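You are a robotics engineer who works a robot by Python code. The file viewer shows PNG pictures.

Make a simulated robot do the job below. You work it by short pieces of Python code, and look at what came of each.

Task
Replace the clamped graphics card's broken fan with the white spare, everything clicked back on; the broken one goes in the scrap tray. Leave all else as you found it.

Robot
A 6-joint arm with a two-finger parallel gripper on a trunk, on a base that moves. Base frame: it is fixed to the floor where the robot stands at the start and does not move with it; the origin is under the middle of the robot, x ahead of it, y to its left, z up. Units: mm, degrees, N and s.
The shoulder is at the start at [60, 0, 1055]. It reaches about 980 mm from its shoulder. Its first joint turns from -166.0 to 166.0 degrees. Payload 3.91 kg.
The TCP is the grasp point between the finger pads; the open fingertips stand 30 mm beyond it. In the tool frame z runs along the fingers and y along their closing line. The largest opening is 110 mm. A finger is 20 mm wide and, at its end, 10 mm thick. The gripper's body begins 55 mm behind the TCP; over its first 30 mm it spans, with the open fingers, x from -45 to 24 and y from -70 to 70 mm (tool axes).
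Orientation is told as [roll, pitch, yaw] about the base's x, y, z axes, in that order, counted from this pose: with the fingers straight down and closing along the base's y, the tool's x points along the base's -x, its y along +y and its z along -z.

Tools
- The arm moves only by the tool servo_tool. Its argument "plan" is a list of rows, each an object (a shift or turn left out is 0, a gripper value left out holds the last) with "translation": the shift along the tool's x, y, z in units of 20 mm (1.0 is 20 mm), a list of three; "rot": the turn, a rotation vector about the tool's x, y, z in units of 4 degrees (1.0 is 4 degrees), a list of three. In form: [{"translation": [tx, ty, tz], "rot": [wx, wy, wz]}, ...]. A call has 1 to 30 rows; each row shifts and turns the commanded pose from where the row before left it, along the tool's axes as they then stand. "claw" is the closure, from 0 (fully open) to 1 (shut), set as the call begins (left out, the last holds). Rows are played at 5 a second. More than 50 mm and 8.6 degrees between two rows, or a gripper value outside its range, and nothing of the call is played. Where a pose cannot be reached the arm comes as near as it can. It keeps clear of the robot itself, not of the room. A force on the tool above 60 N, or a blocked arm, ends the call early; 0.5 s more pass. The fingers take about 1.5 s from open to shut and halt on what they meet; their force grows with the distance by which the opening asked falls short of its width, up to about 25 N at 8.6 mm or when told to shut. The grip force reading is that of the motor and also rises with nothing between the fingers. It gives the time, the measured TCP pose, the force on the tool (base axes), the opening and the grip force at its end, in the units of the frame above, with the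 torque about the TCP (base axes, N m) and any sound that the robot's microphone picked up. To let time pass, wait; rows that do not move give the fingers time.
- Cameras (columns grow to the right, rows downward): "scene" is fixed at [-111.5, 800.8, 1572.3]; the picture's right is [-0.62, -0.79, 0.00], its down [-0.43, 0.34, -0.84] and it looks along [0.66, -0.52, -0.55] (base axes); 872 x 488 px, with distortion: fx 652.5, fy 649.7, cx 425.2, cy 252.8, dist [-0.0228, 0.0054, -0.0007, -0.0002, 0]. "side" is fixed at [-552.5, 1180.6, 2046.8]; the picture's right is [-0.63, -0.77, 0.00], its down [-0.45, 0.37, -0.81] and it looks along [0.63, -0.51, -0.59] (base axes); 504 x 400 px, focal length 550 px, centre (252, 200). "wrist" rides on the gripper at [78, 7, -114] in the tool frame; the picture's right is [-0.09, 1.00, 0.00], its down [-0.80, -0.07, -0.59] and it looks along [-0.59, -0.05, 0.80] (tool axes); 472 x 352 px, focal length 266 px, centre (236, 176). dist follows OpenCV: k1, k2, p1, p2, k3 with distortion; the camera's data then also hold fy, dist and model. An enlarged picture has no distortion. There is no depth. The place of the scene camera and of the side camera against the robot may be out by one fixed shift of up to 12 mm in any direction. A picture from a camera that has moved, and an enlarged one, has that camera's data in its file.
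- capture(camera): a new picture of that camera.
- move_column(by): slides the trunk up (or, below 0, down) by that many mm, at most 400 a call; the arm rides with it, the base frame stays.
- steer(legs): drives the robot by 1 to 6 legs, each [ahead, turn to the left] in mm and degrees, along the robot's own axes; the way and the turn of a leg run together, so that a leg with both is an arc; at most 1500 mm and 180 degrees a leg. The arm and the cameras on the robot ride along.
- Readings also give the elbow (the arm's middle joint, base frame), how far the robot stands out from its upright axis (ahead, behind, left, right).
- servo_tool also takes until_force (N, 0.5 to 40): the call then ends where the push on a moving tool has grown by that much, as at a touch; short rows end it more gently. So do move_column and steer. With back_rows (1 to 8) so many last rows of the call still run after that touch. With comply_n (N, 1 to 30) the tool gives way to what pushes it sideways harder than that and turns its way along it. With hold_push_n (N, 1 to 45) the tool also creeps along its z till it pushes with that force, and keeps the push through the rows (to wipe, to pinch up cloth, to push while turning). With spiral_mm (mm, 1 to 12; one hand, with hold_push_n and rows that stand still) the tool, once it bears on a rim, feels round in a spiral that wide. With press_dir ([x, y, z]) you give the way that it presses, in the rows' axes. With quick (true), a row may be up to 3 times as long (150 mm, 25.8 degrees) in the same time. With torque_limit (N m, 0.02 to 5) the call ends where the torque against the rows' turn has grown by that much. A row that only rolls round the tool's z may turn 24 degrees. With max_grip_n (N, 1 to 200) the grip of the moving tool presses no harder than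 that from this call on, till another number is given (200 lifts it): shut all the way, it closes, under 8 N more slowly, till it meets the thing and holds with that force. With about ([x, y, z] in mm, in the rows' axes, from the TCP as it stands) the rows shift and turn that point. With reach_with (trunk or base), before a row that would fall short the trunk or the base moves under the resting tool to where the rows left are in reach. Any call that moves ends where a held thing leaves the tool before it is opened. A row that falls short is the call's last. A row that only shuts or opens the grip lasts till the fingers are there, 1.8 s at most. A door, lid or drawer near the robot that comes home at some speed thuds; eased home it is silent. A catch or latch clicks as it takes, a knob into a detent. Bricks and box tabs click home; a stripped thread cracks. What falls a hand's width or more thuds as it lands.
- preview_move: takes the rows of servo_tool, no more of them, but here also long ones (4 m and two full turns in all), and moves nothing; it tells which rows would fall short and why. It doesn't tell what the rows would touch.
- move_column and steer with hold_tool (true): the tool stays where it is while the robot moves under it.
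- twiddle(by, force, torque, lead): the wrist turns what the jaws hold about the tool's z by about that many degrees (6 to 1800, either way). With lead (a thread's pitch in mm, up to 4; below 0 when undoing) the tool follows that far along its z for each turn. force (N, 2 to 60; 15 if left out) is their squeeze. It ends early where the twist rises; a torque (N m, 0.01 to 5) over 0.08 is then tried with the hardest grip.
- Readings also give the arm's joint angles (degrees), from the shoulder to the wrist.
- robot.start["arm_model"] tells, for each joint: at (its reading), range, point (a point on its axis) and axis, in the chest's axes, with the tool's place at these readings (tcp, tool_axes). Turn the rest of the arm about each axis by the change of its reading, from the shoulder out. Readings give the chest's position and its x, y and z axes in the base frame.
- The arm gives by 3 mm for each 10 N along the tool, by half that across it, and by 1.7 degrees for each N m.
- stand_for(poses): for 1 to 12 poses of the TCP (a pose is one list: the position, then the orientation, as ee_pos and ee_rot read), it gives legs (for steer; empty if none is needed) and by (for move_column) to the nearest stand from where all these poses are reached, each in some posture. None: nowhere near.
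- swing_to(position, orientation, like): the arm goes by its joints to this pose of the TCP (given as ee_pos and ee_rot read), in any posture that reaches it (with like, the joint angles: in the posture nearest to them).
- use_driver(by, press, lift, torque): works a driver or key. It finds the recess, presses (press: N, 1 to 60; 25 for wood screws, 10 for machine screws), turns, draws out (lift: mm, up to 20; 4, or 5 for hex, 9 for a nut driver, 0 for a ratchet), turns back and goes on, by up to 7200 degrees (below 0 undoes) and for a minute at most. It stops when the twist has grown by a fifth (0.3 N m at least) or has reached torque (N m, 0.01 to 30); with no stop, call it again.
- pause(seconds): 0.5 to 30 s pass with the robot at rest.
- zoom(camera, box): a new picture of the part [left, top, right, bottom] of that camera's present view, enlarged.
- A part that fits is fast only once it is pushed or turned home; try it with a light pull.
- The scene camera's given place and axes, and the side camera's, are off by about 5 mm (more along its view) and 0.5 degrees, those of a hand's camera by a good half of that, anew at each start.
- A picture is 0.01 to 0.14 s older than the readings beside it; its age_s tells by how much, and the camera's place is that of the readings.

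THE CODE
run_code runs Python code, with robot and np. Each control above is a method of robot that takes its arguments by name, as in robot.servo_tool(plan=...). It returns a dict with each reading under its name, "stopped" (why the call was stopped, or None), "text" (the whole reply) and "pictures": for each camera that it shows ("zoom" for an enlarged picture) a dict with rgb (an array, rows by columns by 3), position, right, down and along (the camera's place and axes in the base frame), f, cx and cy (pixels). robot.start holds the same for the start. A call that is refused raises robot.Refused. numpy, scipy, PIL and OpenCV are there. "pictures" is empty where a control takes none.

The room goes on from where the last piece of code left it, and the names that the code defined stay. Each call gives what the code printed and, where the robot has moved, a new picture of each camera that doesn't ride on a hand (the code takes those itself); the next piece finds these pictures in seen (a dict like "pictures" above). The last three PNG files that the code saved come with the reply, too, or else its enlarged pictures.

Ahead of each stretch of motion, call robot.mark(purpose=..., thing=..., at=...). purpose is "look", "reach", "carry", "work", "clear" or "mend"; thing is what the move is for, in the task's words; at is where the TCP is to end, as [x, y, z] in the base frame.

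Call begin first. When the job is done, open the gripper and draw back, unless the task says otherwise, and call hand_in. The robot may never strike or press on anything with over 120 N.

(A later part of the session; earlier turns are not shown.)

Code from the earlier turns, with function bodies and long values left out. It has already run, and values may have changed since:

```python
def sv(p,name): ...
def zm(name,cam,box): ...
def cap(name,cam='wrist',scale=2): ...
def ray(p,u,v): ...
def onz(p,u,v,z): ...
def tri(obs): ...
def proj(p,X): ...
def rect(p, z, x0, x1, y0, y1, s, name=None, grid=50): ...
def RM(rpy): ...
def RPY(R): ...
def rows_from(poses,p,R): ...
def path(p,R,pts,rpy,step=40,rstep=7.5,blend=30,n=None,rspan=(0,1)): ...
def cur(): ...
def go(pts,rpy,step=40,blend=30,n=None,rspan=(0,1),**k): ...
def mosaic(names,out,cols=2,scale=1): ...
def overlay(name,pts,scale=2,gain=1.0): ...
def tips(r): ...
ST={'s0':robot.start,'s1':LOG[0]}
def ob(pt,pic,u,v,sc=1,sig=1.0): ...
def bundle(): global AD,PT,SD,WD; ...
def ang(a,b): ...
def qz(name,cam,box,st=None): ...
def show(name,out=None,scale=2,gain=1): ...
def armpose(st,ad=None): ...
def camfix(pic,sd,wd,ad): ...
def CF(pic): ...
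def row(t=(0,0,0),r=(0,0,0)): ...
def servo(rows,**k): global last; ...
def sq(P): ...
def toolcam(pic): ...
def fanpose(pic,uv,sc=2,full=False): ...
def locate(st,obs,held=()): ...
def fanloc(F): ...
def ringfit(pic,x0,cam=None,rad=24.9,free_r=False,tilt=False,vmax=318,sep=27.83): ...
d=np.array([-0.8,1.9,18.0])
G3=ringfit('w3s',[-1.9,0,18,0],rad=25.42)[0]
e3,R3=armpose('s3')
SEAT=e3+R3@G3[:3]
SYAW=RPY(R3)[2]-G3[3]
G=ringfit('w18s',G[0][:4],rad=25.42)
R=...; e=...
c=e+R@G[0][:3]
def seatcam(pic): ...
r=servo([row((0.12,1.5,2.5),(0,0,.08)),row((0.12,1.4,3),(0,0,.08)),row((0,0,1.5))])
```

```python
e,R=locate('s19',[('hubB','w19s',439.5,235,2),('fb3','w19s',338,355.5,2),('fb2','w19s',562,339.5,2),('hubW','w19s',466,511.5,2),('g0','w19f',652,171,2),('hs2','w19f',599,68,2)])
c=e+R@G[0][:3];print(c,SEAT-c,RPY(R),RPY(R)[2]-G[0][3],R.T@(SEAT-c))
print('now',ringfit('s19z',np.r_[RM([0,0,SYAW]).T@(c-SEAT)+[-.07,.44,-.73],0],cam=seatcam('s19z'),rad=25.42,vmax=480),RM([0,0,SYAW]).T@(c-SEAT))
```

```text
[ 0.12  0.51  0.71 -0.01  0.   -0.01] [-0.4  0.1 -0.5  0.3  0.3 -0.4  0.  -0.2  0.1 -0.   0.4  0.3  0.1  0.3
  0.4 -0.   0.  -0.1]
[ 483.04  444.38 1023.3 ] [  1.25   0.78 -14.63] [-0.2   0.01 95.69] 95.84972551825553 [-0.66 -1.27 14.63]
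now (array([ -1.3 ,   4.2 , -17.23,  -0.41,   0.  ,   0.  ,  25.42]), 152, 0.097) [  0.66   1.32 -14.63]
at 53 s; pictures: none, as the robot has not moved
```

```python
robot.mark(purpose='work',thing='graphics card shroud',at=[484.2,445.5,1028])
r=servo([row((-0.55,-1.05,1))]+[row((0,0,2))]*4+[row((0,0,1.2))]*13,until_force=16)
ST['s20']=r
qz('w20s','wrist',[150,25,330,225],'s20');show('w20s',gain=1.3)
qz('s20z','scene',[300,280,420,370],'s20');show('s20z',scale=1.3,gain=1.5)
```

```text
clock: 56.6
ee_pos: [484.0, 445.9, 1028.3]
ee_rot: [0.1, -0.3, 95.7]
force: [-0.7, -2.4, 0.5]
ft_torque: [0.09, 0.14, -0.01]
grip_width: 56.7
grip_force: 24.9
joint angles: [-46.3, 35.9, 0.0, 79.4, 0.2, 64.7, -49.5]
heard: snap
stopped in row 17: the force on the tool changed by as much as was asked; the commanded pose now lies on the row's line, as far along as the tool got
at 57 s; pictures: scene, side, w20s.png, s20z.png
```

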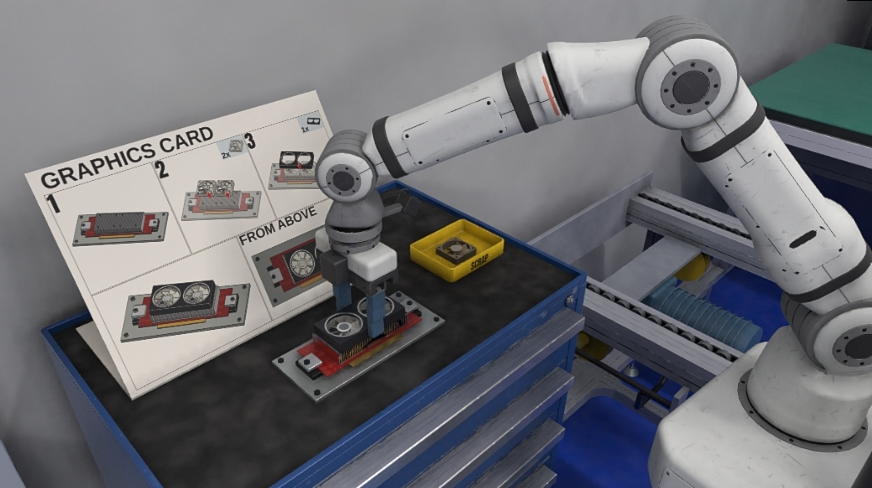

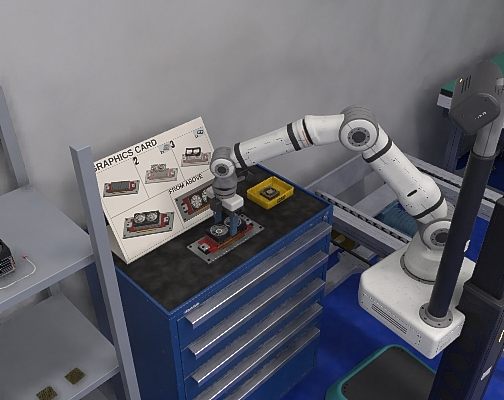

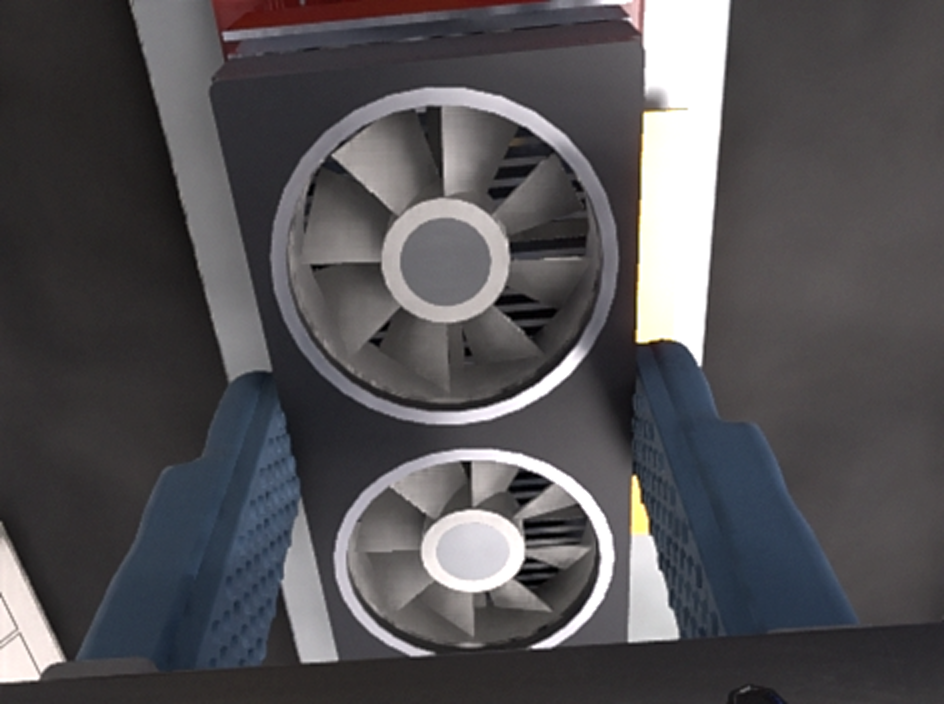

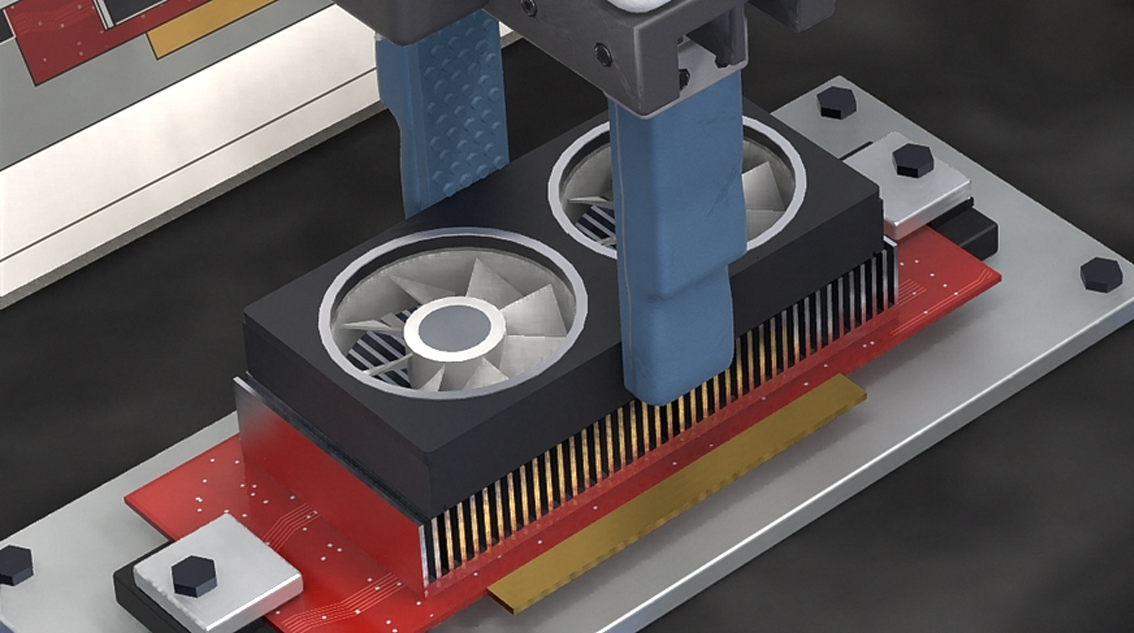

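```python
r=servo([row((0,0,-0.7)),row((0,0,-0.7)),row(),row(),row()])
qz('s21z','scene',[300,280,420,370]);show('s21z',scale=1.3,gain=1.5)
```

```text
clock: 57.7
ee_pos: [484.0, 445.9, 1028.3]
ee_rot: [0.1, -0.3, 95.7]
force: [1.3, -2.0, -1.5]
mean force: [1.4, -2.23, -1.26]
ft_torque: [0.18, 0.2, 0.01]
grip_width: 56.7
grip_force: 24.8
joint angles: [-46.4, 35.8, 0.0, 79.6, 0.2, 64.6, -49.4]
at 58 s; pictures: scene, side, s21z.png
```

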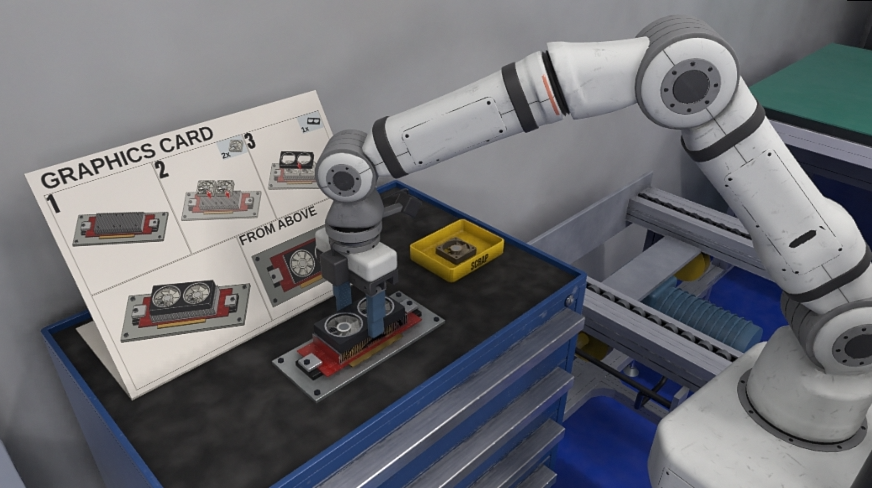

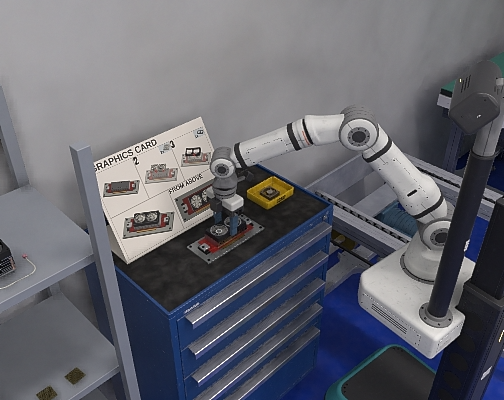

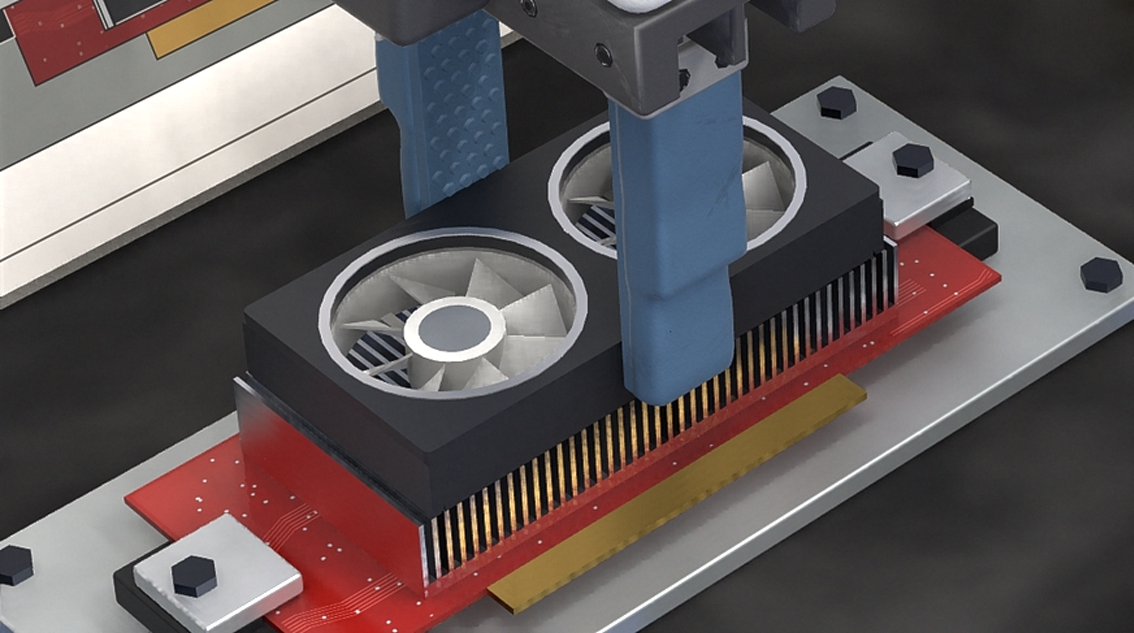

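```python
r=servo([row((0,0,-0.6)),row(),row()])
if 'pop' not in r['text'] and r['ee_pos'][2]<1029.5:
    robot.mark(purpose='clear',thing='graphics card shroud',at=[450,400,1160])
    r=servo([row()],claw=0.35)
    if 'pop' not in r['text']:
        p,_=cur()
        r=go([(p[0],p[1],1085),(450,400,1160)],None,step=30,blend=30,claw=0.0)
        qz('end','scene',[300,290,420,370],'s0');show('end',scale=1.5,gain=1.6)
        print('start',ringfit('card2',[0,0,0,0],cam=seatcam('card2'),rad=25.42,vmax=480))
        print('end',ringfit('end',[0,0,0,0],cam=seatcam('end'),rad=25.42,vmax=480))
        qz('endtray','scene',[395,205,565,305]);show('endtray',scale=1)
        cap('wend')
```

```text
clock: 58.4
ee_pos: [484.0, 445.9, 1028.3]
ee_rot: [0.1, -0.2, 95.7]
force: [1.3, -1.7, -0.3]
mean force: [2.19, -2.13, -1.55]
ft_torque: [0.09, 0.15, 0.05]
grip_width: 56.7
grip_force: 24.7
joint angles: [-46.4, 35.8, 0.0, 79.5, 0.1, 64.6, -49.4]
clock: 59.2
ee_pos: [483.6, 447.4, 1028.4]
ee_rot: [-0.2, 0.2, 95.8]
force: [-0.2, -0.1, 0.2]
mean force: [0.91, -1.31, -0.76]
ft_torque: [-0.01, 0.0, 0.01]
grip_width: 71.5
grip_force: 0.1
joint angles: [-46.6, 35.8, 0.0, 79.5, -0.3, 64.7, -49.0]
clock: 61.0
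ee_pos: [450.2, 398.9, 1159.3]
ee_rot: [-0.3, 0.2, 95.8]
force: [-0.2, -0.4, 0.9]
ft_torque: [0.02, -0.02, -0.04]
grip_width: 109.6
grip_force: 0.1
joint angles: [-45.7, 22.5, 0.0, 80.4, -0.3, 77.0, -49.9]
start (array([-0.07,  0.44, -0.73,  0.09,  0.  ,  0.  , 25.42]), 180, 0.053)
end (array([-0.1 ,  0.49, -0.77, -0.1 ,  0.  ,  0.  , 25.42]), 180, 0.06)
wend {'position': array([ 450.6,  319.7, 1272. ]), 'right': array([-1.  , -0.01, -0.01]), 'down': array([-0.01,  0.8 ,  0.59]), 'along': array([-0.  ,  0.59, -0.81]), 'f': 266.0, 'cx': 236.0, 'cy': 176.0, 'age_s': 0.092}
at 61 s; pictures: scene, side, end.png, endtray.png, wend.png
```

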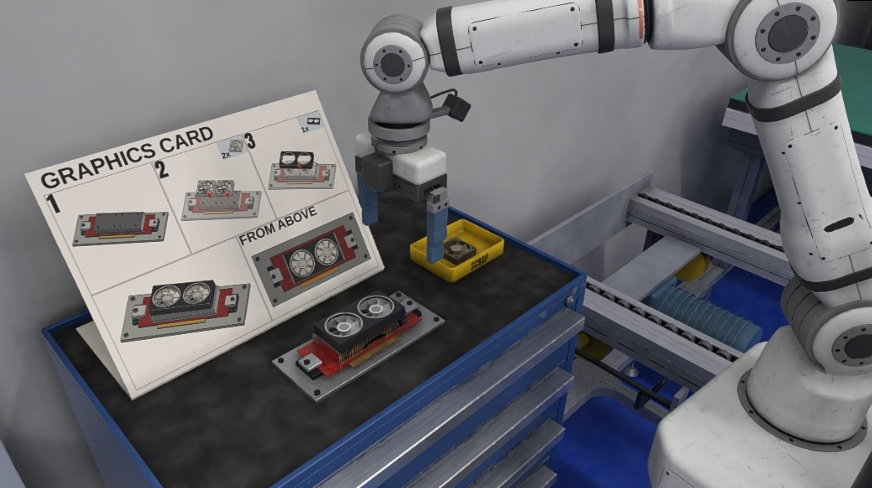

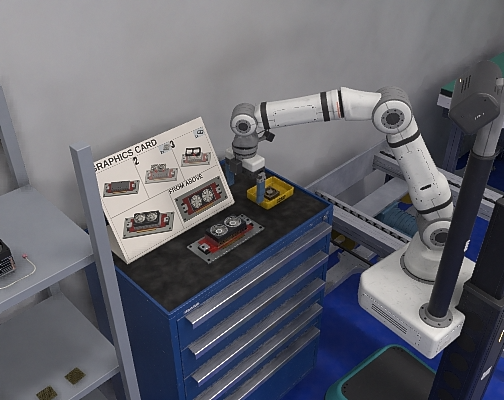

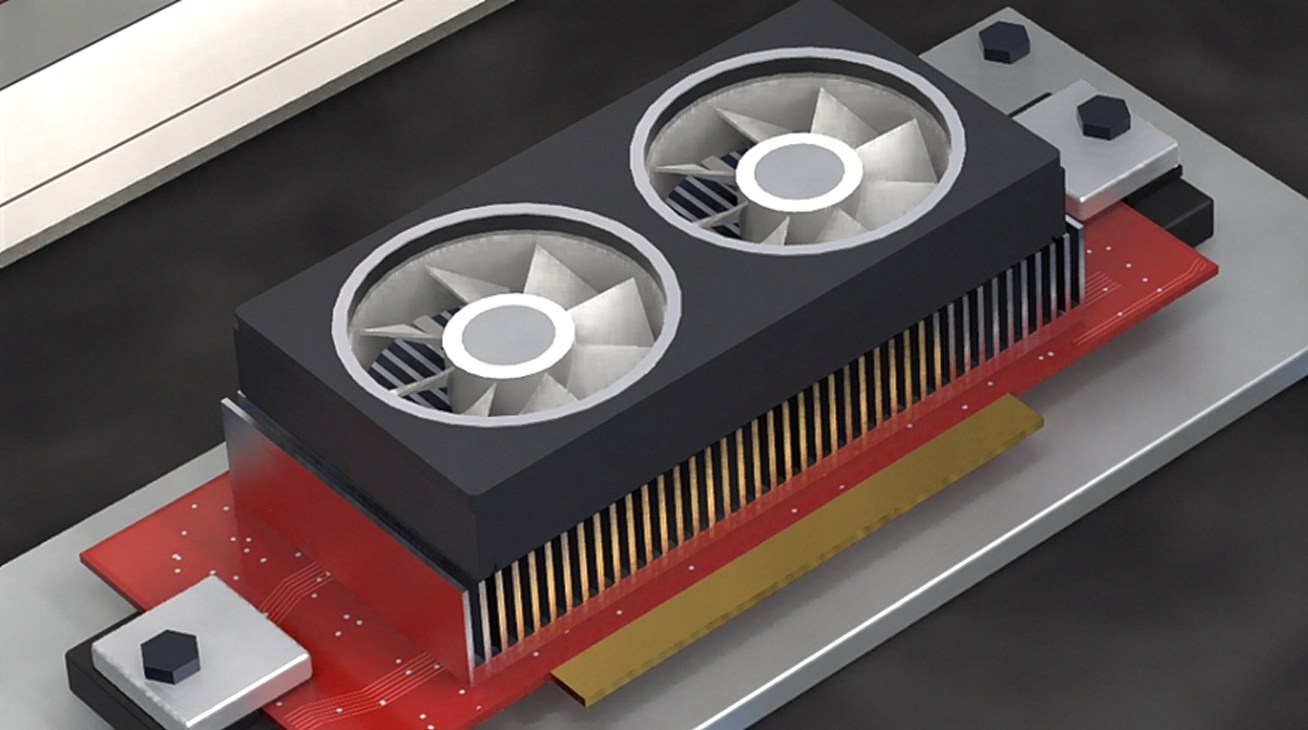

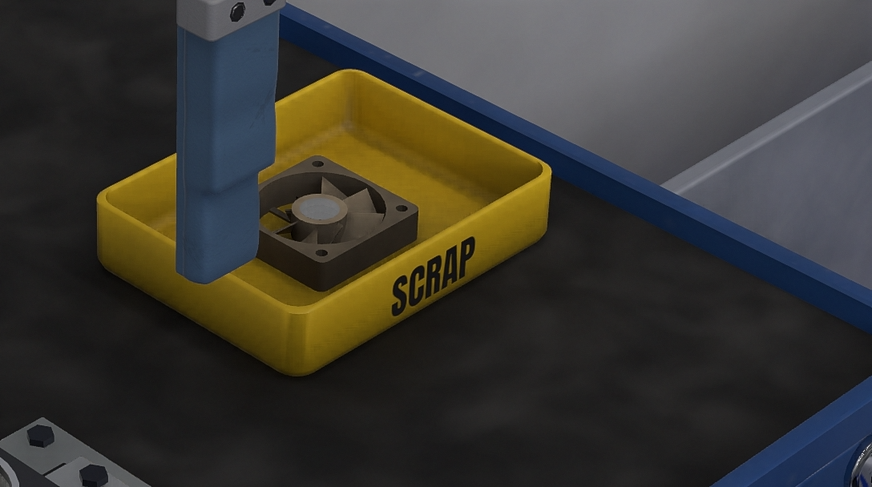

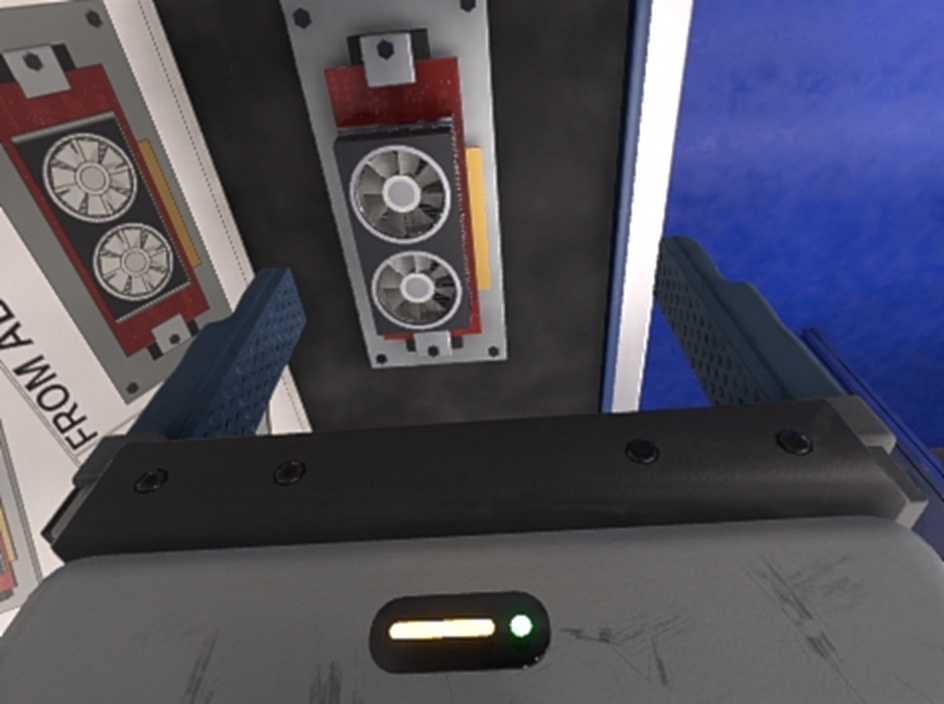

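Request:
hand_in()

```text
Handed in.
```

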